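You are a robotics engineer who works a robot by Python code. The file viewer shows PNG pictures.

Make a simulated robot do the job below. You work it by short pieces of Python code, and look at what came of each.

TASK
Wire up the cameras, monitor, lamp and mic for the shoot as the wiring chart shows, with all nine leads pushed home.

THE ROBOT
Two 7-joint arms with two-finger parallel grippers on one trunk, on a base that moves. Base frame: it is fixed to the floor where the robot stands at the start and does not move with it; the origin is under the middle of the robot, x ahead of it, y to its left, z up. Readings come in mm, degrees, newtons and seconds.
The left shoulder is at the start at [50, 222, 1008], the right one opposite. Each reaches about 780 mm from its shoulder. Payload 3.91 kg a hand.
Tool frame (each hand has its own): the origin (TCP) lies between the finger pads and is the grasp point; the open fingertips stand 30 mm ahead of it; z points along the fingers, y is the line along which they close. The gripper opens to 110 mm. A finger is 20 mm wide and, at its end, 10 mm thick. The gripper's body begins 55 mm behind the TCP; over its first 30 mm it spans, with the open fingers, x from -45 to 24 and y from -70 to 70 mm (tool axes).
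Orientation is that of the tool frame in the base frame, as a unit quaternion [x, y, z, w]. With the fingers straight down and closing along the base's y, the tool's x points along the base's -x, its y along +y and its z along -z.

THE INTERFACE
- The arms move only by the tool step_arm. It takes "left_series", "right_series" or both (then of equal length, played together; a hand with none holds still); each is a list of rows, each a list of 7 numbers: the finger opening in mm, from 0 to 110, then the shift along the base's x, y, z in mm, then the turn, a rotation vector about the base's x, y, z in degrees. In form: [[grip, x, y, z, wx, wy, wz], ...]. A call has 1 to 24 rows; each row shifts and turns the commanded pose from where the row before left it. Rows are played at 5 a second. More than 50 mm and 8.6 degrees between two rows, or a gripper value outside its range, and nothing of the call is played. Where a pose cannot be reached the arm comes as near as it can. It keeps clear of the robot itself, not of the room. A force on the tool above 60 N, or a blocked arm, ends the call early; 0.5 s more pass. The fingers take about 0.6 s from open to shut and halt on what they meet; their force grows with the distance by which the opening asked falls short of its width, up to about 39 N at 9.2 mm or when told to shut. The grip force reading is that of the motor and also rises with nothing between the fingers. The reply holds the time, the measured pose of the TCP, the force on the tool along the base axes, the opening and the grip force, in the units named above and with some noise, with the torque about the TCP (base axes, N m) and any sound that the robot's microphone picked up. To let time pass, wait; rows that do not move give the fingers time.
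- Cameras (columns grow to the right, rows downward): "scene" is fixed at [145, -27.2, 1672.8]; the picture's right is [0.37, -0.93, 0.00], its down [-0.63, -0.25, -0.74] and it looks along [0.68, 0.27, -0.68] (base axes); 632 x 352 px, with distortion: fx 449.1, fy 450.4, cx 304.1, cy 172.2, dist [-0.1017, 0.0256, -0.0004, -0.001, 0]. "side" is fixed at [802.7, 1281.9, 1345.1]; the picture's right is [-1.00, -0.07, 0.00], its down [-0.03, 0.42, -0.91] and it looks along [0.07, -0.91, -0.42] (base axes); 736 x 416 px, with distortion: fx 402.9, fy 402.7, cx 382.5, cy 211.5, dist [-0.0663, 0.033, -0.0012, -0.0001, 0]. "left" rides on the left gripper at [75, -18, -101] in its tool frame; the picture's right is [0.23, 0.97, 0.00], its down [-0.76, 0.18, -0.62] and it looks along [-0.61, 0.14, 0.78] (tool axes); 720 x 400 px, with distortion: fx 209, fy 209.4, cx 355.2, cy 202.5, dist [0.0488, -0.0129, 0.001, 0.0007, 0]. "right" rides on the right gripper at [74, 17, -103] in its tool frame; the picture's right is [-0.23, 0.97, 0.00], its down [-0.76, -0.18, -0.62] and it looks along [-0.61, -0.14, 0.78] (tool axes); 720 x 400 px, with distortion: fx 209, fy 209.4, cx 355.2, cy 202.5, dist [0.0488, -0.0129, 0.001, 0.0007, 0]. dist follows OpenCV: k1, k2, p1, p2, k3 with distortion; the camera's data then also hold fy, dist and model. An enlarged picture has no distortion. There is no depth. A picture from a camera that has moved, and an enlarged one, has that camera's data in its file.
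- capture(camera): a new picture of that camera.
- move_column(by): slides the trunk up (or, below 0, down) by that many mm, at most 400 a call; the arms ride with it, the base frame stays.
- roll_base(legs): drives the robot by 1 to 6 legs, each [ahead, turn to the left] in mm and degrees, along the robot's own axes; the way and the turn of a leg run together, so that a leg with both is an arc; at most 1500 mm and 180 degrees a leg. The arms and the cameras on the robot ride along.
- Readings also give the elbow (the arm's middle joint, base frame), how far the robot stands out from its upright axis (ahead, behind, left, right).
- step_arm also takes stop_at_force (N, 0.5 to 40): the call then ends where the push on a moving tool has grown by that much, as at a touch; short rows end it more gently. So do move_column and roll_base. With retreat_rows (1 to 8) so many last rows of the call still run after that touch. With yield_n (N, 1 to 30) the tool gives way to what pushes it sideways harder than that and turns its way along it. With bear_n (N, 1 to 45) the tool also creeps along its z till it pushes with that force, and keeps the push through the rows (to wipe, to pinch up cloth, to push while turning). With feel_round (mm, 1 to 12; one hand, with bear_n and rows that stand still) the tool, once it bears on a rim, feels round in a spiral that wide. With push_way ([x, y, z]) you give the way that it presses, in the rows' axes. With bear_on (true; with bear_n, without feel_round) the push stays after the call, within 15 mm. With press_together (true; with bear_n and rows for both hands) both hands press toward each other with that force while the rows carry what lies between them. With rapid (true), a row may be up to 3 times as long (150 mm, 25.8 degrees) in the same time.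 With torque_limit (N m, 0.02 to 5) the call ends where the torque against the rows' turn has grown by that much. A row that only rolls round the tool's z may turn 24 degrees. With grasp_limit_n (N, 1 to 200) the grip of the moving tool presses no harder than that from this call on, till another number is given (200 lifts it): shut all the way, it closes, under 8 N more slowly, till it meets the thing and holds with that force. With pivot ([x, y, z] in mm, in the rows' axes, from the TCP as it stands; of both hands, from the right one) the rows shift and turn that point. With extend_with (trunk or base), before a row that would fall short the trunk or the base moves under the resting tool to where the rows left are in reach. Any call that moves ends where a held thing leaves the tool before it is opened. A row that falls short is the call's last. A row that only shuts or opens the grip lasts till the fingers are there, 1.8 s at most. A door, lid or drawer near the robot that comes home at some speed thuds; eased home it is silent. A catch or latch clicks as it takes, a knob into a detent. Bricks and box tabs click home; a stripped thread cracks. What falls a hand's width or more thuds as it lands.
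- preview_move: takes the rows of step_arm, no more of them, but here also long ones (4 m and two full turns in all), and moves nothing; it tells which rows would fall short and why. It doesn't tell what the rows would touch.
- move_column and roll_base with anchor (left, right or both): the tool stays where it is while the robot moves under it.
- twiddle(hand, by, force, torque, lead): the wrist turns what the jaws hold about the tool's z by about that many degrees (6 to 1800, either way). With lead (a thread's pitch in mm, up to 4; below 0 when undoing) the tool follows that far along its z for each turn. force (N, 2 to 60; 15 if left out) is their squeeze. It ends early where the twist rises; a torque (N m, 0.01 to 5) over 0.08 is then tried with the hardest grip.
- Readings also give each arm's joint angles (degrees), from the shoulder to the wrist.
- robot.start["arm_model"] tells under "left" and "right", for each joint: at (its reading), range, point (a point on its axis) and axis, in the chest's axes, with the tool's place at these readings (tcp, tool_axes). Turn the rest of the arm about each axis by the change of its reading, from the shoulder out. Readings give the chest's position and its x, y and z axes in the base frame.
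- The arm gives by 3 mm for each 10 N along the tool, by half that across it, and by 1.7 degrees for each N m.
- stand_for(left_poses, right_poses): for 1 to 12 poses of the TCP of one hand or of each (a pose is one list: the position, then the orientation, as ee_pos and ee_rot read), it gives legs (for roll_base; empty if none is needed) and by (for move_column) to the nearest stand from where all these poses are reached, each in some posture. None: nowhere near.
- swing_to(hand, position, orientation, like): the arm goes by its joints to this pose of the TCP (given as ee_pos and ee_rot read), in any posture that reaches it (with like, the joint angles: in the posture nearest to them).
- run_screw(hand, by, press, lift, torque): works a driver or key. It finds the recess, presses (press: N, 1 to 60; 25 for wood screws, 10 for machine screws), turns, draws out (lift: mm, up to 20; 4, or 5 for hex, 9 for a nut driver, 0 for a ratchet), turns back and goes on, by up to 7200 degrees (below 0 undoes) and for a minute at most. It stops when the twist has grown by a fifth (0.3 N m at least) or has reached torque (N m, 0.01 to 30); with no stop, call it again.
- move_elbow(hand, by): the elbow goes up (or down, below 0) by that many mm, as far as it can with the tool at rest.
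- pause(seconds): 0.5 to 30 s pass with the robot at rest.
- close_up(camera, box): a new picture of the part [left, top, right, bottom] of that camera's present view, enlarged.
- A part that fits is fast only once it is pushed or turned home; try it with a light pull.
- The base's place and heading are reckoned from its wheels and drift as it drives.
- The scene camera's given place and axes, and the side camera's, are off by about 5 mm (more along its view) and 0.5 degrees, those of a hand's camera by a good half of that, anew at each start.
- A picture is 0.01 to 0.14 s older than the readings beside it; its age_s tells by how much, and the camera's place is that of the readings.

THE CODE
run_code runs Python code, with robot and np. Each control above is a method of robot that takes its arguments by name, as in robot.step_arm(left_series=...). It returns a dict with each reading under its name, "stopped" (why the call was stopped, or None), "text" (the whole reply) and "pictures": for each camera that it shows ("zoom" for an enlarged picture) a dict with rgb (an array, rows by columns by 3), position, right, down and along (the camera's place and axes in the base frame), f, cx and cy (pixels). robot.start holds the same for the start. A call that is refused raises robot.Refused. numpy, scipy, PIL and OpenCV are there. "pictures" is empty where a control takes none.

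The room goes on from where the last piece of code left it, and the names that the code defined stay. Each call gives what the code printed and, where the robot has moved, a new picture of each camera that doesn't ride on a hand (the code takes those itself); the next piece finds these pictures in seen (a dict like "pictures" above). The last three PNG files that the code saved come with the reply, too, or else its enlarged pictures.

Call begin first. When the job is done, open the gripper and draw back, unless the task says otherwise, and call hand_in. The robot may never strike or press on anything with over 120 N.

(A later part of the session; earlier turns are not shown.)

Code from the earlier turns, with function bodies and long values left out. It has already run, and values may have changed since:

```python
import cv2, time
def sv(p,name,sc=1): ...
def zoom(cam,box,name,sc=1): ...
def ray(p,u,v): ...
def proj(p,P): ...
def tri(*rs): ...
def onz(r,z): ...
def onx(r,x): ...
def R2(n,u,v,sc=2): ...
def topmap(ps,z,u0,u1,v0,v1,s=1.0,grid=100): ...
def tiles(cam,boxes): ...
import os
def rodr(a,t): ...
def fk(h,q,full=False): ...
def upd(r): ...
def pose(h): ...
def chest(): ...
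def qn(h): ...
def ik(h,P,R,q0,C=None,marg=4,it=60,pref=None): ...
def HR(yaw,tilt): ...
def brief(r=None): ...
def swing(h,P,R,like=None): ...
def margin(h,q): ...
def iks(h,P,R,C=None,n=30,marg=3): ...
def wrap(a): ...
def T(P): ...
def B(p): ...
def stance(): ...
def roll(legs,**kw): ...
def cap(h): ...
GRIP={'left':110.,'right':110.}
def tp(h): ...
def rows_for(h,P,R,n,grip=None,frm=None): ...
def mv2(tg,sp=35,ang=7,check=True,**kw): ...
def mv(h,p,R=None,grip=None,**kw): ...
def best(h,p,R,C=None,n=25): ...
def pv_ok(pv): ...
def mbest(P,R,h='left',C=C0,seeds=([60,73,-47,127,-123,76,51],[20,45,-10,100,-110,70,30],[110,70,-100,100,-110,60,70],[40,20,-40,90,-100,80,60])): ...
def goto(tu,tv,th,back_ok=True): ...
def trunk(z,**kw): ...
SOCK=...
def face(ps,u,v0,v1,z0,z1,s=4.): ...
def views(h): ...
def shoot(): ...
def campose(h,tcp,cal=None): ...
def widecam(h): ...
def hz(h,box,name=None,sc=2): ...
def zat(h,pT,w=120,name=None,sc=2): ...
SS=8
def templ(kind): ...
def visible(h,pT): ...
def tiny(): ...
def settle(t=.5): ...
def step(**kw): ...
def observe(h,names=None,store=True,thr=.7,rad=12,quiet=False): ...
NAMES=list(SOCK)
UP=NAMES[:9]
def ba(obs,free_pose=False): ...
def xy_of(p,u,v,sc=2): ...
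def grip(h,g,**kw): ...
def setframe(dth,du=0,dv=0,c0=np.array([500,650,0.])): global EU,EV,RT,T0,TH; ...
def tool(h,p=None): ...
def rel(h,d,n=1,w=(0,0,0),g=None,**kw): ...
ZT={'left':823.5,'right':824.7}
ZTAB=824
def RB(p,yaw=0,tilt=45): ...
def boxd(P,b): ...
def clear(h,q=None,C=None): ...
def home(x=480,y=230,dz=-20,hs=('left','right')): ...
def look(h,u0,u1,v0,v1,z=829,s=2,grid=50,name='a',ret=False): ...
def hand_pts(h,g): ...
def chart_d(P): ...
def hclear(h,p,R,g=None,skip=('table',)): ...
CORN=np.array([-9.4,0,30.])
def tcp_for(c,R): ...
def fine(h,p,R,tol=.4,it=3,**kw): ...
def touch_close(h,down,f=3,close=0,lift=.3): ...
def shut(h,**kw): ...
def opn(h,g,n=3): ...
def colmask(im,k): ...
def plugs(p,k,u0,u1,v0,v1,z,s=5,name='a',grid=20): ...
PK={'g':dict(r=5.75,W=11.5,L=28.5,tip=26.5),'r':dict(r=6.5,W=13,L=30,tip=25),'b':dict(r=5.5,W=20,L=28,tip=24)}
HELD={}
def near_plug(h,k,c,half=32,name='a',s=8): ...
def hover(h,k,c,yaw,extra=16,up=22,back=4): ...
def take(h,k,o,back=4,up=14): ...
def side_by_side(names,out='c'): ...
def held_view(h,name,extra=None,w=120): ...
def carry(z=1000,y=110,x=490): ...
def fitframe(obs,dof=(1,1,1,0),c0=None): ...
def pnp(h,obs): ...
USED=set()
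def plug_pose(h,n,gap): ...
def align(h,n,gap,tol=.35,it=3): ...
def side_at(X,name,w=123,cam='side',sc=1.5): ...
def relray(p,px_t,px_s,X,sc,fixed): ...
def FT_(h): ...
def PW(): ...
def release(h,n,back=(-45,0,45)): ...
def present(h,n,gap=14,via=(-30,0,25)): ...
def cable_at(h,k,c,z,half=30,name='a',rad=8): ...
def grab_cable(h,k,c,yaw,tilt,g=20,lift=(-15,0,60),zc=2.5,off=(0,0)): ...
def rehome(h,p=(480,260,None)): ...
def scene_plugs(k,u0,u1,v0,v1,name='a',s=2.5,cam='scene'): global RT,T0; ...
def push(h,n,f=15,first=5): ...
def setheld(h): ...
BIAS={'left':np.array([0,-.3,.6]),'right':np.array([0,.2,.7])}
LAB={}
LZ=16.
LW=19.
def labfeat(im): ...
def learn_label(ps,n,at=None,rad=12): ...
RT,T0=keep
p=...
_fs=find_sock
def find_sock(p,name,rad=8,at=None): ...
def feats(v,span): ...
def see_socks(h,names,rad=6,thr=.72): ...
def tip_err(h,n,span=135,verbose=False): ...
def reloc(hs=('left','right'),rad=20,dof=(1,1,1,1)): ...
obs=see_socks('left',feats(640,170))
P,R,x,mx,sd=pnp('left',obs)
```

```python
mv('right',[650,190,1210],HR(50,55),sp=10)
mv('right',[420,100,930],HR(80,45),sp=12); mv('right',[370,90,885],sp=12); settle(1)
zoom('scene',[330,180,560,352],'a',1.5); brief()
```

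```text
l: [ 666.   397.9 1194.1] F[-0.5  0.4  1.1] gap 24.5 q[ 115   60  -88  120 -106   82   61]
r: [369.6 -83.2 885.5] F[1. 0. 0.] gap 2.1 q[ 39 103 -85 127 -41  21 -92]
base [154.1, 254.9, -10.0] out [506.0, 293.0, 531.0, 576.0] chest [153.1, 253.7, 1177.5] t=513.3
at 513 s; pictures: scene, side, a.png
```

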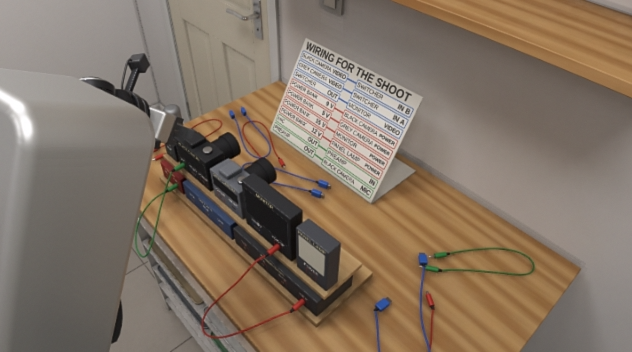

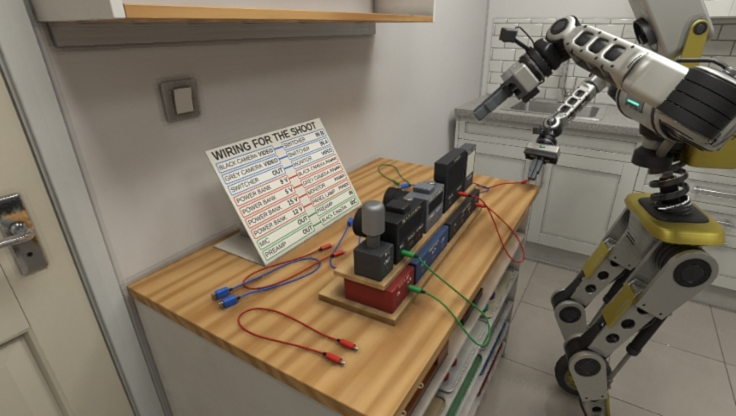

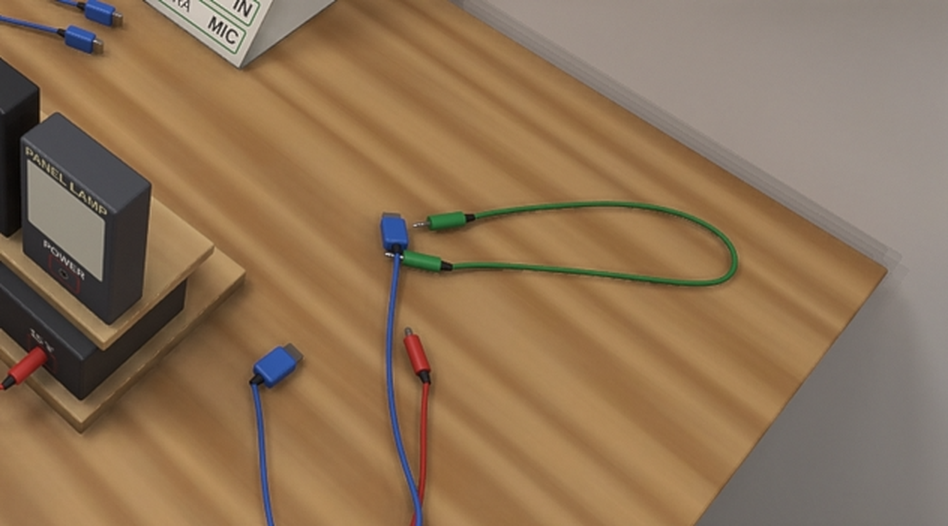

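```python
roll([[0,-27]],anchor='right'); print(stance())
mv('left',[500,200,1110],HR(-10,45),100); settle(); brief()
look('left',380,860,20,380,z=827,s=2.0,grid=50)
```

```text
(np.float64(27.8), np.float64(297.9), np.float64(-10.7))
l: [ 535.5  -45.7 1111. ] F[-0.3 -1.   0.4] gap 99.7 q[ 105   16  -93  107 -121   88   93]
r: [365.  -85.7 884.8] F[ 0.2  0.1 -0.9] gap 2.1 q[ 51  61 -74 111 -76  48 -59]
base [157.6, 254.4, -37.6] out [514.0, 293.0, 333.0, 542.0] chest [154.5, 253.6, 1180.5] t=521.2
at 521 s; pictures: scene, side, a.png
```

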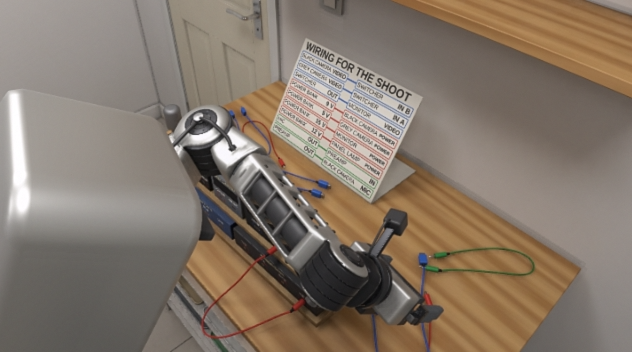

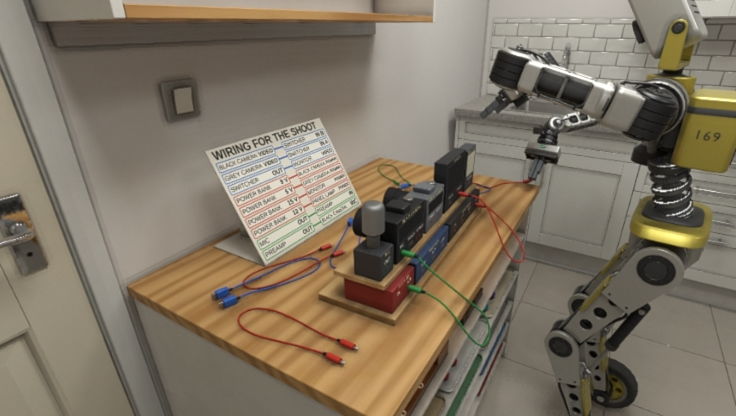

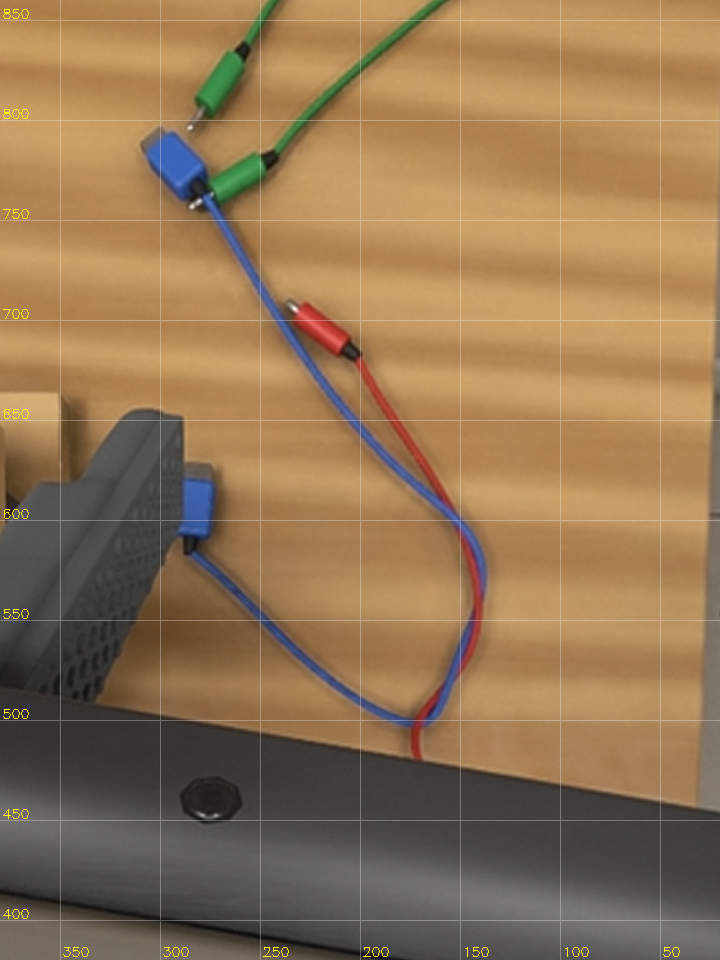

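```python
trunk(1110,anchor='right')
grab_cable('left','b',[655,209],12,48,g=15,lift=(0,0,4),zc=3); os.remove('a.png')
r=mv('right',[335,-60,900],HR(60,45),sp=8,stop_at_force=4); settle(); print(FT_('right'),FT_('left')); brief()
sv(cap('right'),'a.png',1.3)
```

```text
clear ('shelf', 86)
{'upper': ('mon', 57), 'fore': ('mon', 27)}
{'upper': ('mon', 47), 'fore': ('mon', 18)}
cable [654.8 209.1] dir 39.1
touch corner [656.  209.3 826.4] F [-0.2, 0.2, 1.0]
gap 2.3 gripF 39.2 F [-0.8, -0.4, 0.2]
gap after lift 2.3 [-0.3  0.1 -0.4]
STOPPED: stopped in row 15 (right hand): the force on the tool changed by as much as was asked; the commanded pose now lies on the row's line, as far along as the tool got
[-0.   0.8 -0.2] [-0.4 -0.4 -0.4]
l: [ 659.1 -100.9  853. ] F[-0.5 -0.2 -0.4] gap 2.3 q[  83    1 -107   64 -139   75  102]
r: [ 298.4 -169.2  895.2] F[ 0.3  0.7 -0.2] gap 2.1 q[ 52  84 -66 117 -61  50 -61]
base [157.6, 254.4, -37.6] out [647.0, 293.0, 293.0, 579.0] chest [154.5, 252.9, 1112.3] t=541.4
at 542 s; pictures: scene, side, a.png
```

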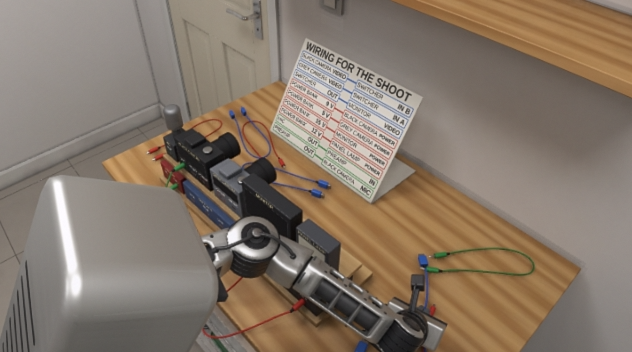

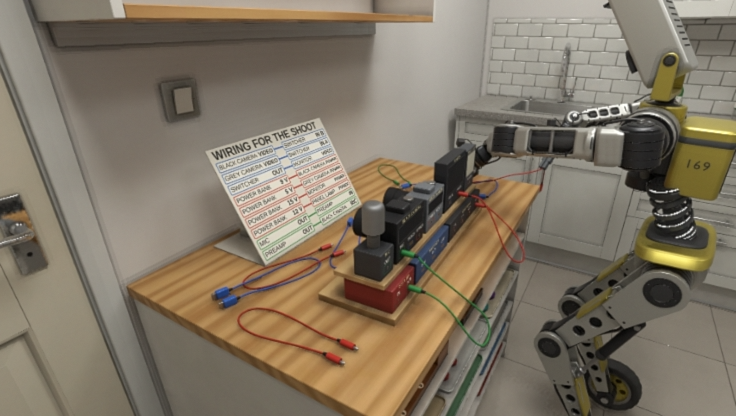

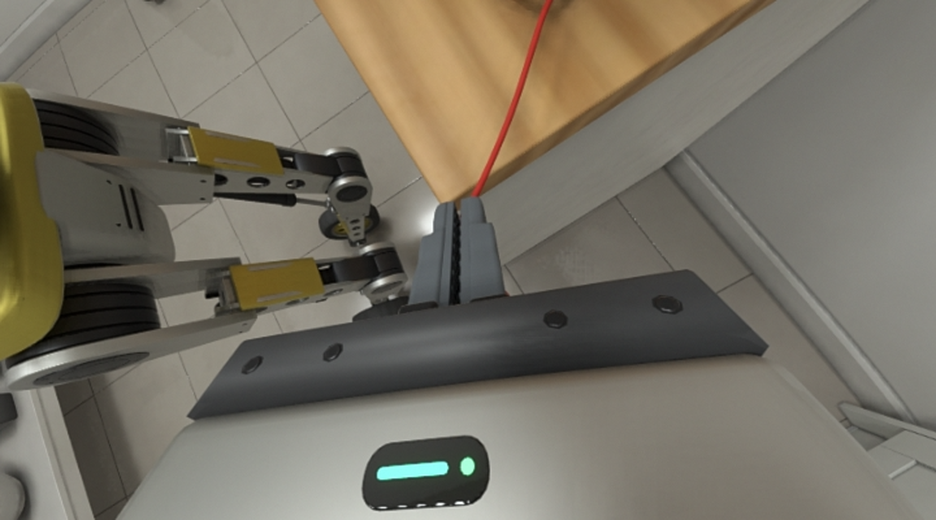

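```python
hz('left',[230,100,560,283],'a',1.2); zoom('side',[455,150,575,218],'b',1.2); zoom('scene',[340,270,486,352],'c',1.2)
```

```text
at 545 s; pictures: a.png, b.png, c.png
```

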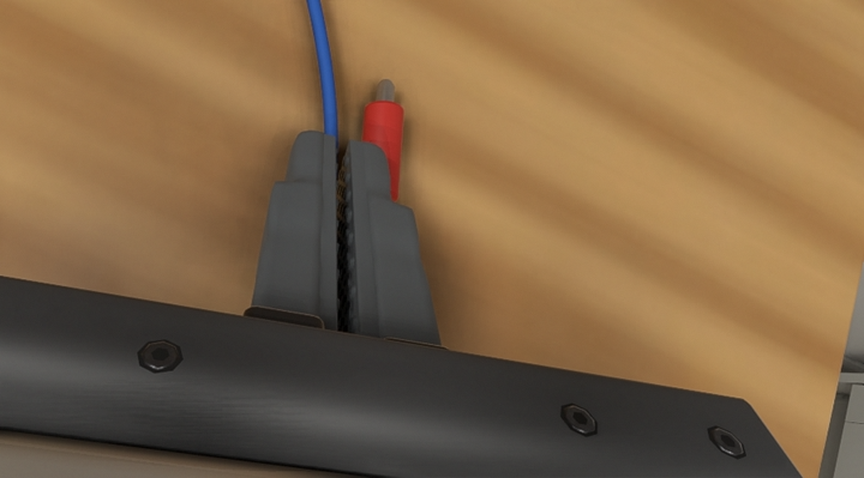

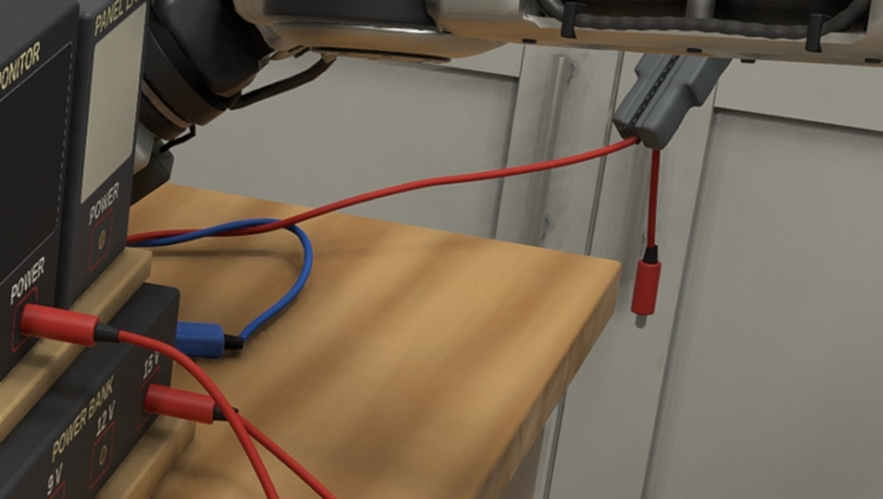

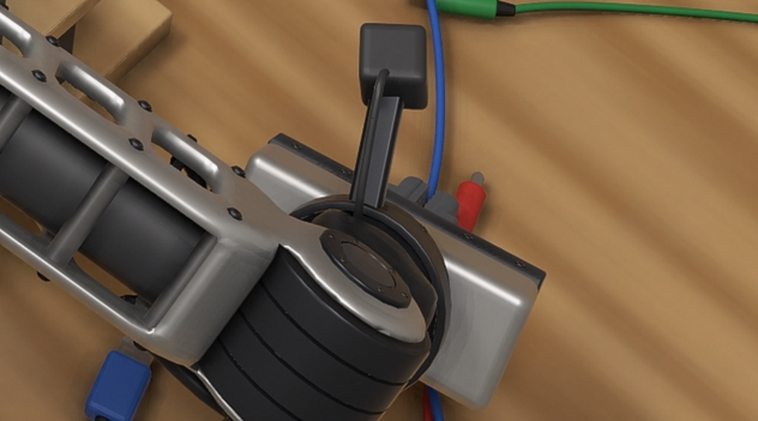

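```python
rel('left',[0,4,20],4)
r=mv('right',[310,-130,910],HR(50,45),sp=8,stop_at_force=3); settle(); print(FT_('right'),FT_('left'),tp('right')[0])
zoom('side',[455,150,595,229],'b',1.2)
```

```text
[0.8 0.8 0.2] [-1.2 -1.  -0.1] [ 307.66178507 -131.40821909  912.        ]
at 554 s; pictures: scene, side, b.png
```

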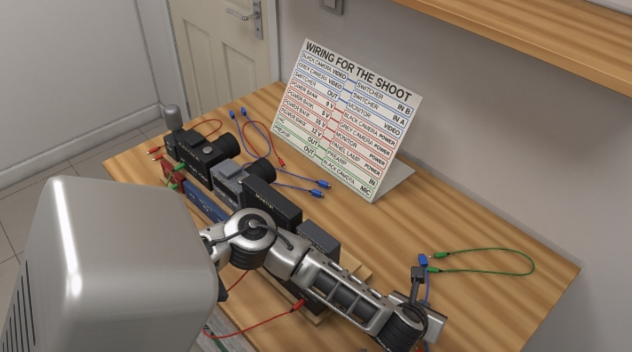

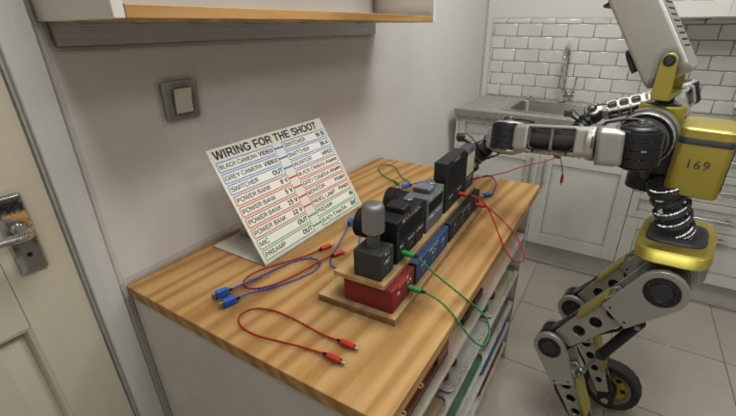

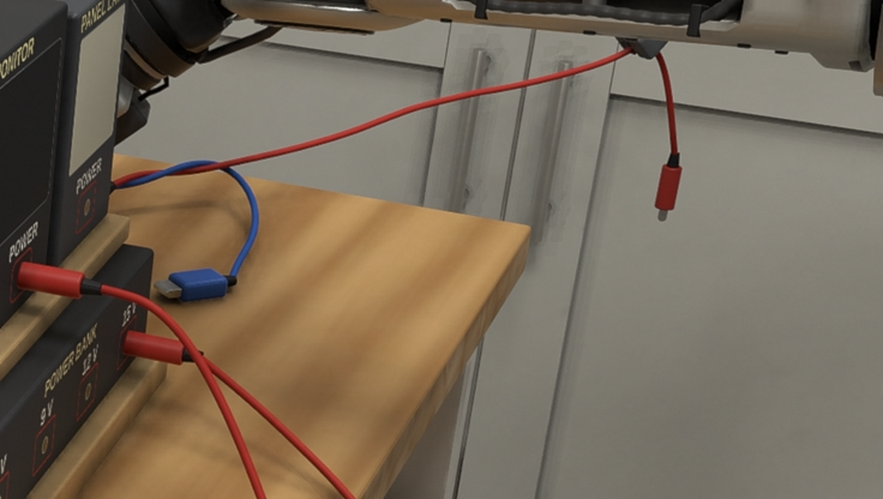

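```python
r=mv('right',[280,-190,910],HR(35,45),sp=8,stop_at_force=3); settle(); print(FT_('right'),FT_('left'),tp('right')[0]); brief()
zoom('side',[455,150,595,229],'b',1.2)
```

```text
[0.8 0.5 0.5] [ 0.  -0.7  0.6] [ 281.93909408 -190.99515699  908.3       ]
l: [659.9 -97.4 873.6] F[-0.3 -0.6  0.6] gap 2.3 q[  85    3 -106   67 -138   76  101]
r: [ 163.  -296.6  908.3] F[1.  0.1 0.5] gap 2.1 q[ 50 110 -75 110 -35  41 -78]
base [157.6, 254.4, -37.6] out [646.0, 293.0, 293.0, 584.0] chest [154.5, 252.8, 1112.3] t=558.2
at 558 s; pictures: scene, side, b.png
```

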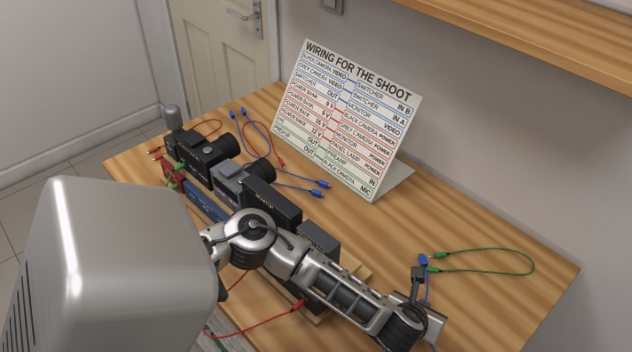

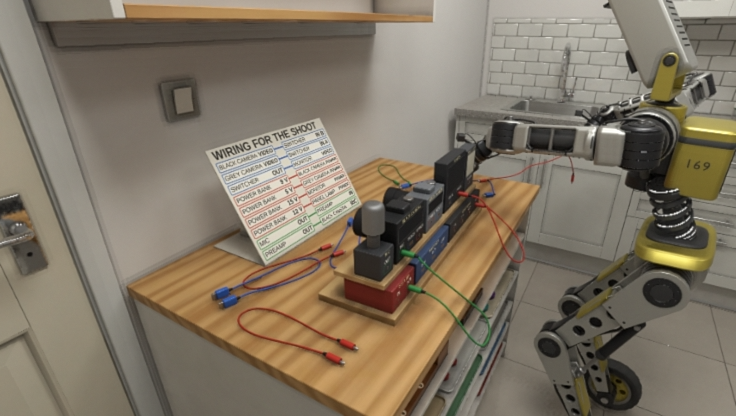

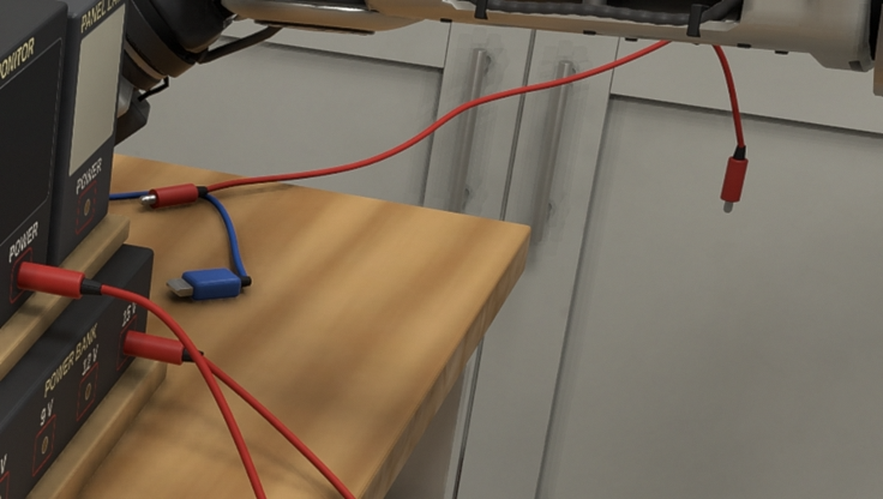

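```python
mv('right',[380,-130,1050],HR(30,45),sp=14)
rel('left',[0,0,-18],3); opn('left',22); rel('left',[-15,0,60],3); mv('left',[500,220,1120],HR(-10,45)); mv('left',*RB([450,250,1130]))
trunk(1170); mv('right',[520,-20,1260],HR(40,55),sp=14); mv('right',[690,40,1250],HR(40,60),sp=12); settle(2); brief()
zoom('scene',[380,130,632,352],'a',1.2)
```

```text
WARN left off by 4.6
l: [ 667.4  176.1 1184.9] F[-0.3  1.2 -0.7] gap 22.3 q[ 111   65  -80  124 -105   86   59]
r: [ 630.3 -276.2 1251.4] F[-0.1  0.4 -0.2] gap 2.1 q[ 98  13 -43  29 -94  71 -39]
base [157.6, 254.4, -37.6] out [730.0, 293.0, 548.0, 343.0] chest [154.2, 255.3, 1165.8] t=582.8
at 583 s; pictures: scene, side, a.png
```

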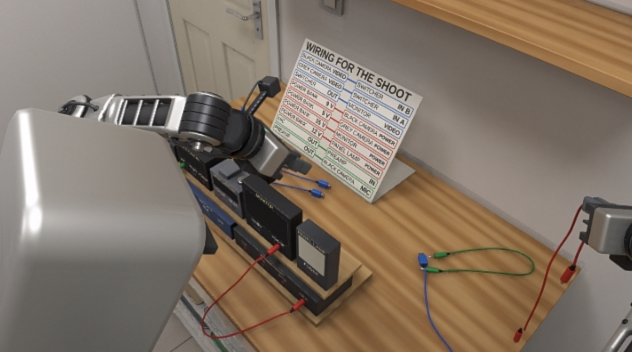

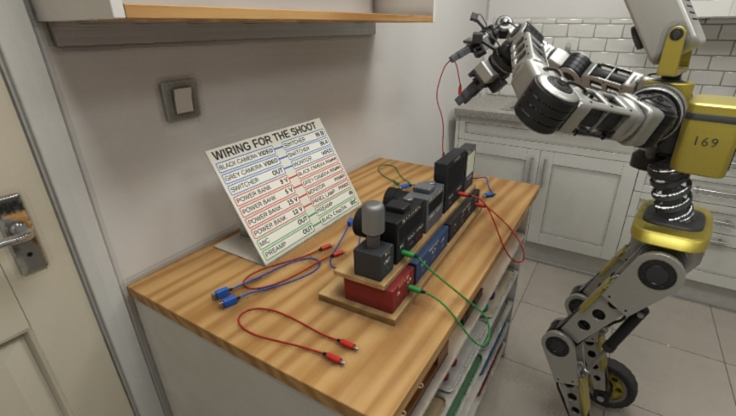

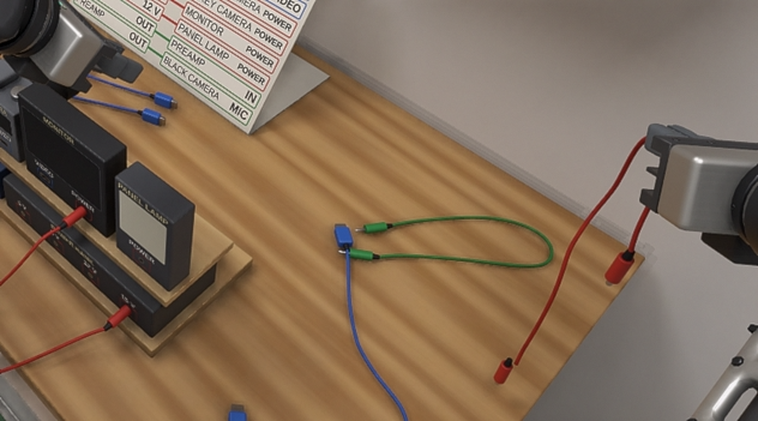

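```python
mv('left',[440,200,1130],HR(-5,45),110); settle()
look('left',380,860,0,380,z=827,s=1.6,grid=50)
```

```text
at 589 s; pictures: scene, side, a.png
```

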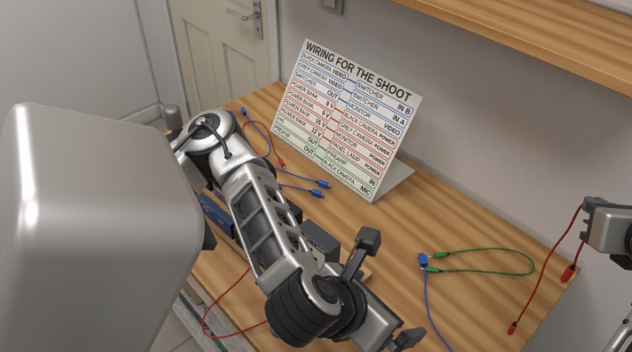

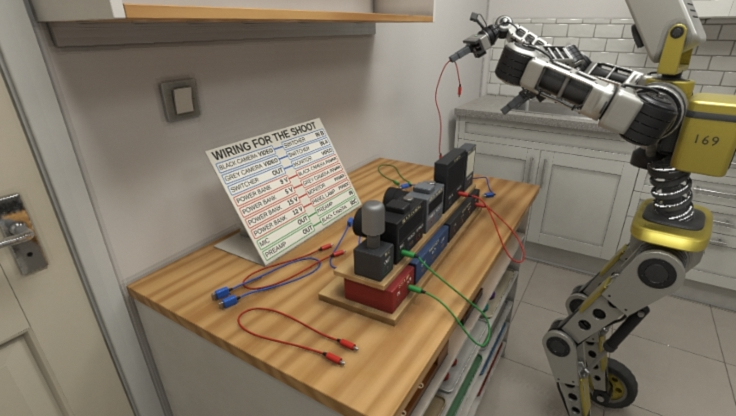

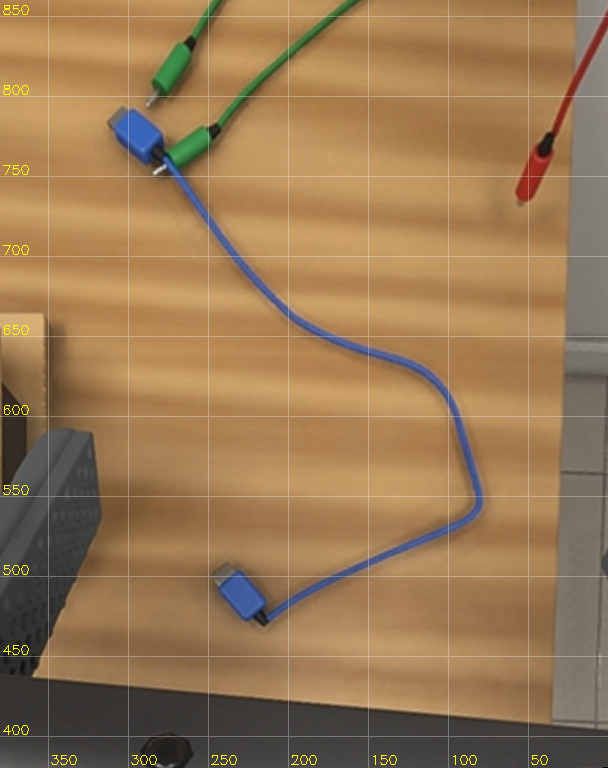

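```python
mv('left',[400,430,1130],HR(-15,45),30)
mv('right',[600,205,1248],HR(40,55),sp=10); settle(2.5)
mv('right',[470,150,1110],HR(50,50),sp=10); mv('right',[340,10,900],HR(55,45),sp=12); settle(1)
mv('left',[500,220,1010],HR(0,45),100); settle(); brief()
p=look('left',420,700,40,330,name=None); pl=plugs(p,'r',420,700,40,330,ZTAB+6,s=2.2,grid=50)
```

```text
Traceback (most recent call last):
  File "code84", line 2, in <module>
    mv('left',[400,430,1130],HR(-15,45),30)
    ~~^^^^^^^^^^^^^^^^^^^^^^^^^^^^^^^^^^^^^
  File "code15", line 37, in mv
    def mv(h,p,R=None,grip=None,**kw): return mv2({h:(p,R,grip)},**kw)
                                              ~~~^^^^^^^^^^^^^^^^^^^^^
  File "code15", line 28, in mv2
    if not pv_ok(pv): raise RuntimeError('preview: '+pv['text'])
                      ^^^^^^^^^^^^^^^^^^^^^^^^^^^^^^^^^^^^^^^^^^
RuntimeError: preview: left hand would fall short: row 6, 7 (row 6: joint 4 at its end (1 is at the shoulder); short by 30.0 mm and 1.0 degrees; the last pose is in reach with the trunk moved by -100.0 mm; with extend_with the robot looks for a place from which the rows are in reach)
at 592 s; pictures: scene, side
```

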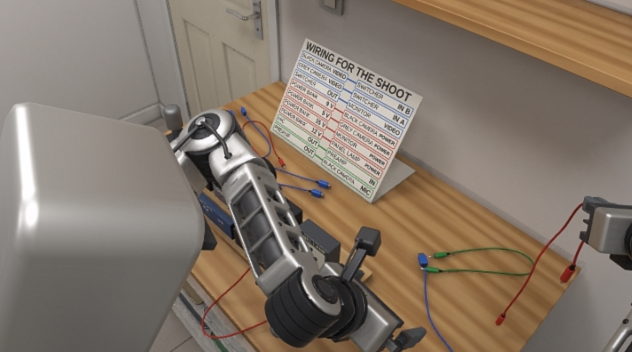

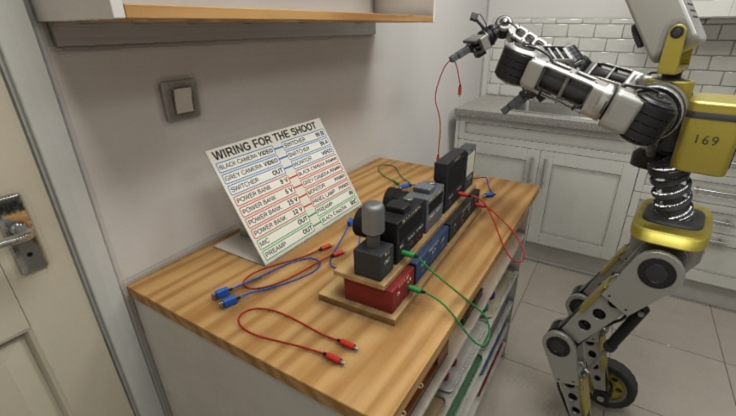

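```python
mv('left',[510,470,1150],HR(-15,45),30)
mv('right',[600,205,1248],HR(40,55),sp=8); settle(6)
mv('right',[470,150,1110],HR(50,50),sp=10); mv('right',[340,10,900],HR(55,45),sp=12); settle(1)
mv('left',[500,250,1130],HR(0,45),100); mv('left',[500,220,1020],HR(0,45)); settle(); brief()
p=look('left',420,700,40,330,name=None); pl=plugs(p,'r',420,700,40,330,ZTAB+6,s=2.2,grid=50)
```

```text
l: [ 544.5  -28.3 1021.6] F[-0.4  0.2  0.3] gap 99.9 q[  96   14  -99  107 -130   93  105]
r: [ 305.4 -142.5  902.3] F[ 0.6 -0.2 -0.2] gap 2.0 q[ 26  81 -50 123 -81  36 -43]
base [157.6, 254.4, -37.6] out [520.0, 293.0, 329.0, 580.0] chest [153.1, 253.2, 1171.9] t=623.5
plug [561.  295.9] yaw -13.9 L 29.2 W 12.2
at 624 s; pictures: scene, side, a.png
```

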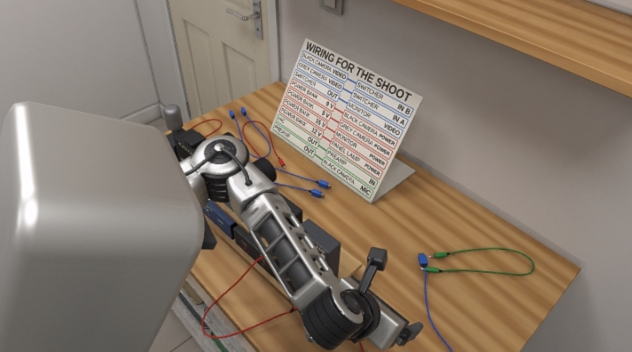

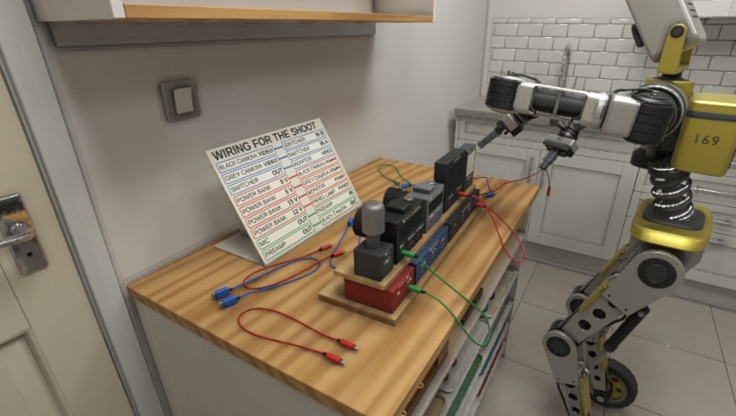

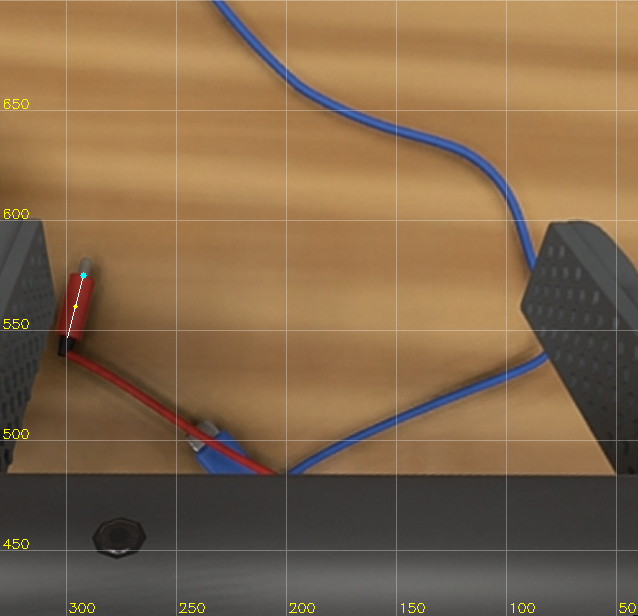

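```python
mv('right',[420,-20,900],HR(55,45),sp=10); mv('right',[435,-95,895],HR(55,45),sp=8); settle(1.5)
p=look('left',450,650,140,340,name=None); pl=plugs(p,'r',450,650,140,340,ZTAB+6,s=2.5,grid=50)
```

```text
plug [544.8 234.8] yaw 165.4 L 29.0 W 11.7
at 630 s; pictures: scene, side, a.png
```

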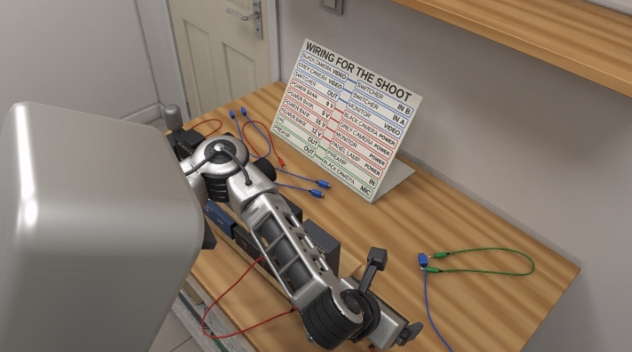

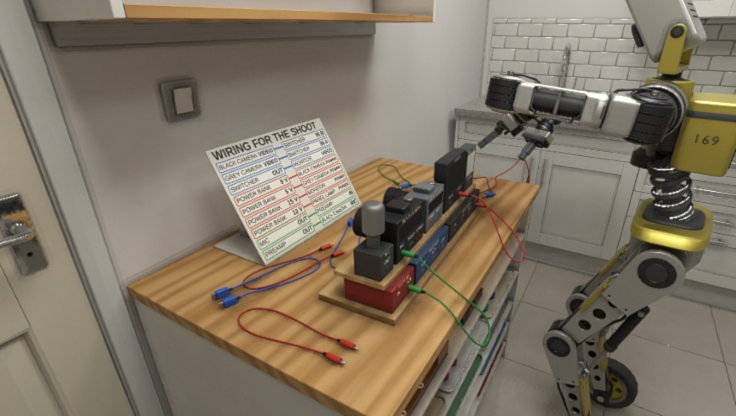

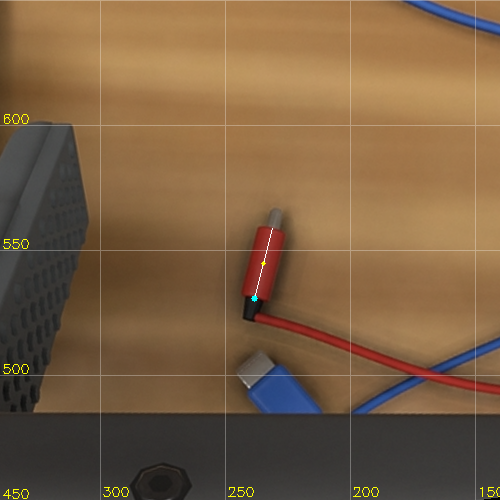

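```python
_plugs=plugs
def plugs(p,k,u0,u1,v0,v1,z,s=5,name='a',grid=20):
    import io,contextlib
    with contextlib.redirect_stdout(io.StringIO()): out=_plugs(p,k,u0,u1,v0,v1,z,s,name,grid)
    for o in out:
        def dark(sg):
            Q=np.array([[*(o['c']+sg*o['d']*t+np.array([-o['d'][1],o['d'][0]])*e),z] for t in np.arange(o['L']/2+1.5,o['L']/2+6,.7) for e in(-1.2,0,1.2)])
            q=np.clip(proj(p,B(Q)).round().astype(int),0,np.array(p['rgb'].shape[1::-1])-1); return np.median(p['rgb'][q[:,1],q[:,0]].max(1))
        if dark(1)<dark(-1): o['d']=-o['d']
        o['yaw']=np.degrees(np.arctan2(o['d'][1],o['d'][0])); print('plug',o['c'].round(1),'yaw',round(o['yaw'],1),'L',round(o['L'],1),'W',round(o['W'],1))
    return out
trunk(1110,anchor='right')
o=hover('left','r',[544.8,234.8],-14.6); assert abs(o['yaw']+14)<15
take('left','r',o); setheld('left'); side_by_side('ab'); rel('left',[-10,0,70],5)
```

```text
clear ('shelf', 31)
{'upper': ('mon', 47), 'fore': ('mon', 53)}
plug [543.1 232.7] yaw -14.3 L 29.0 W 11.9
touch corner [539.7 233.3 822.7] F [-0.1, 0.6, -0.2]
table under corner 822.6
gap 10.0 gripF 39.2 F [-0.7, 0.9, 1.8]
plug [546.7 230.2] yaw -10.8 L 21.7 W 10.0
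in hand: centre [ 0.7  0.8 31.6] dir [ 0.704 -0.064  0.708] corner z now 822.6
in-hand height fix -0.04
at 644 s; pictures: scene, side, c.png
```

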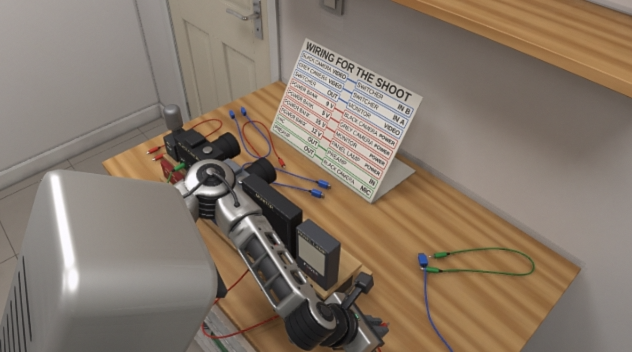

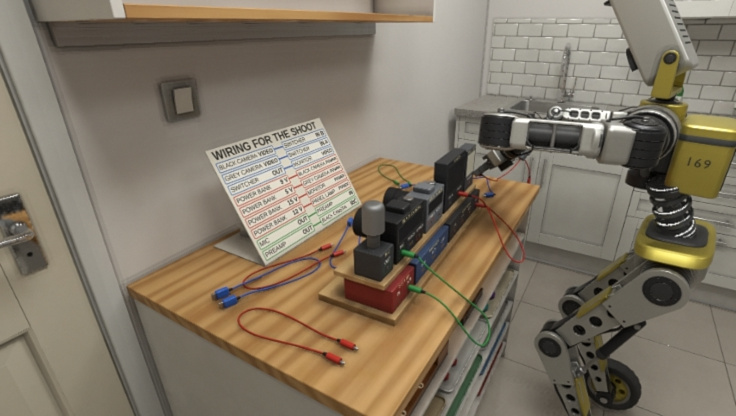

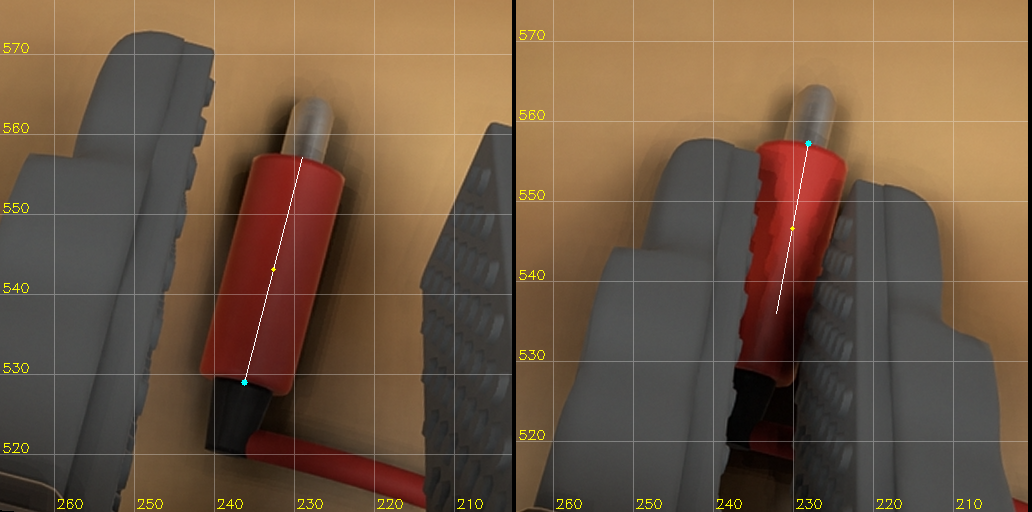

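```python
H=HELD['left']; H['c']=H['c']-H['d']*3.8; setheld('left')
def take(h,k,o,back=4,up=14):
    R=HR(o['yaw'],45); p=tcp_for([*(o['c']-back*o['d']),ZT[h]+up],R); fine(h,p,R,tol=.5,it=2)
    c=touch_close(h,up+6)
    g=GRIP[h]; step(**{h+'_series':[[g,0,0,0,0,0,0]]*5},bear_n=2,push_way=[0,0,-1],bear_on=True)
    shut(h)
    P,Rt=tool(h); z=(P+Rt@CORN)[2]+PK[k]['r']; c=o['c']; b=(c[0]-32,c[0]+32,c[1]-32,c[1]+32)
    p=look(h,*b,z=z,name=None); pl=plugs(p,k,*b,z,s=8,name='b',grid=10); P,Rt=tool(h,p)
    o2=min(pl,key=lambda o_:np.linalg.norm(o_['c']-c)) if pl else o
    d=Rt@np.array([1,0,1.]); d[2]=0; d/=np.linalg.norm(d)
    cc=Rt.T@(np.array([*o2['c'],z])+d*(o2['L']-o['L'])/2-P); d0=(Rt.T@d)*[1,0,1]; d0/=np.linalg.norm(d0); print('in hand: centre',cc.round(1),'corner z',round(z-PK[k]['r'],1))
    HELD[h]=dict(k=k,c=cc,d=d0,tip=None); setheld(h)
mv('left',[410,345,990],HR(-40,45),sp=15); print(hclear('left',*tp('left')))
mv('right',[500,50,990],HR(60,45),sp=12); mv('right',[620,175,972],HR(70,45),sp=10); settle(3)
mv('right',[530,165,868],HR(75,45),sp=8); settle(1); opn('right',26); rel('right',[-10,-25,70],4); mv('right',[510,130,1000],HR(15,45),90); settle(1)
p=look('right',420,700,40,330,name=None); pl=plugs(p,'r',420,700,40,330,ZTAB+6,s=2.2,grid=50)
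```

```text
in-hand height fix 0.0
Traceback (most recent call last):
  File "code88", line 14, in <module>
    mv('left',[410,345,990],HR(-40,45),sp=15); print(hclear('left',*tp('left')))
    ~~^^^^^^^^^^^^^^^^^^^^^^^^^^^^^^^^^^^^^^^
  File "code15", line 37, in mv
    def mv(h,p,R=None,grip=None,**kw): return mv2({h:(p,R,grip)},**kw)
                                              ~~~^^^^^^^^^^^^^^^^^^^^^
  File "code15", line 28, in mv2
    if not pv_ok(pv): raise RuntimeError('preview: '+pv['text'])
                      ^^^^^^^^^^^^^^^^^^^^^^^^^^^^^^^^^^^^^^^^^^
RuntimeError: preview: left hand would fall short: row 10, 11 (row 10: joint 4 at its end (1 is at the shoulder); short by 4.0 mm and 0.0 degrees; the last pose is in reach with the trunk moved by -100.0 mm; with extend_with the robot looks for a place from which the rows are in reach)
at 645 s; pictures: scene, side
```

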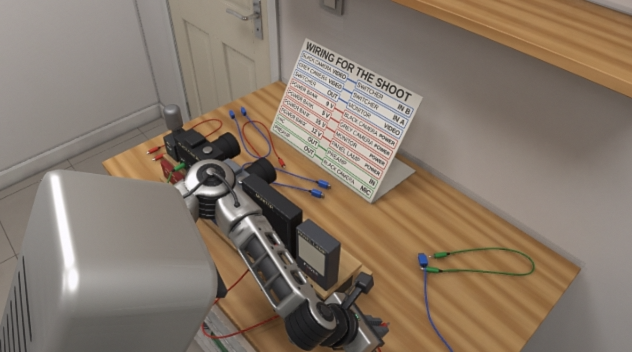

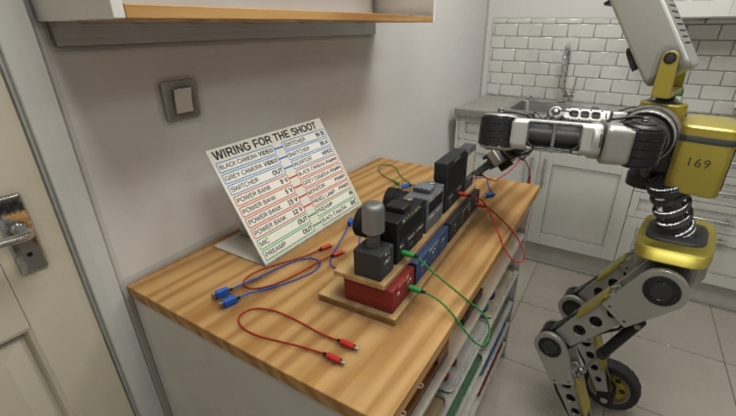

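```python
mv('right',[470,-10,1000],HR(55,45),sp=12)
mv2({'left':([430,325,985],HR(-45,45)),'right':([520,70,1000],HR(62,45))},sp=12); print(hclear('left',*tp('left')))
mv('right',[620,175,972],HR(70,45),sp=10); settle(3)
mv('right',[530,165,868],HR(75,45),sp=8); settle(1); opn('right',26); rel('right',[-10,-25,70],4); mv('right',[520,110,1000],HR(15,45),90); settle(1)
p=look('right',420,700,40,330,name=None); pl=plugs(p,'r',420,700,40,330,ZTAB+6,s=2.2,grid=50)
```

```text
('mon', 43)
plug [530.9 152.4] yaw 51.8 L 28.6 W 12.0
at 668 s; pictures: scene, side, a.png
```

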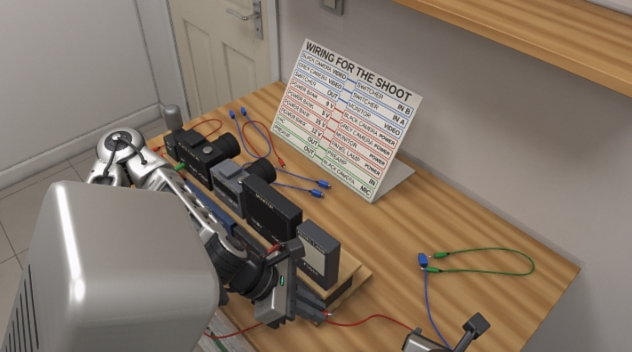

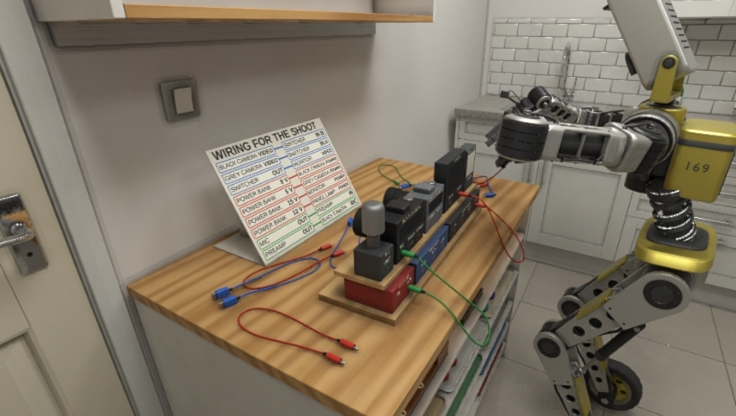

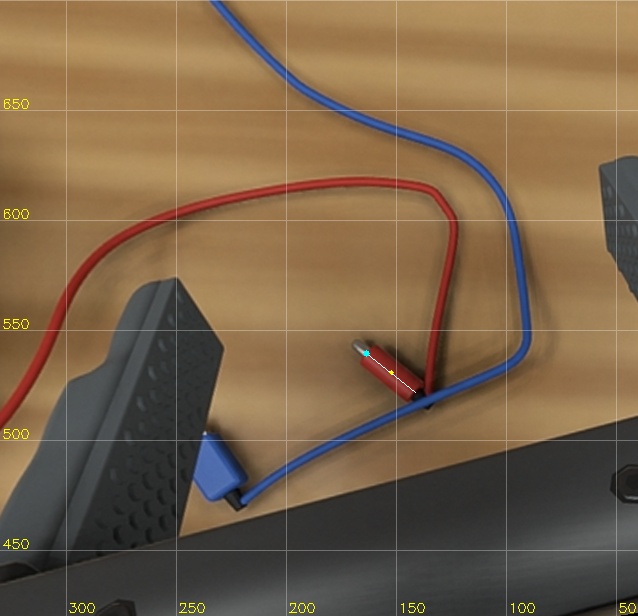

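```python
o=hover('right','r',[530.9,152.4],52,extra=11); assert abs(o['yaw']-52)<15
take('right','r',o); rel('right',[16,20,3],4); rel('right',[10,10,70],6); settle(); side_by_side('ab')
sv(cap('right'),'a.png',1.3)
```

```text
clear ('board', 169)
{'upper': ('table', 190), 'fore': ('table', 128)}
plug [529.  151.9] yaw 51.0 L 29.0 W 11.9
touch corner [527.2 147.5 826.3] F [-0.4, -0.8, 0.4]
gap 10.8 gripF 38.7 F [0.3, 1.6, 1.0]
plug [527.3 150.6] yaw 47.3 L 28.9 W 9.2
in hand: centre [-3.  -1.1 27.9] corner z 826.2
in-hand height fix 0.0
at 682 s; pictures: scene, side, c.png, a.png
```

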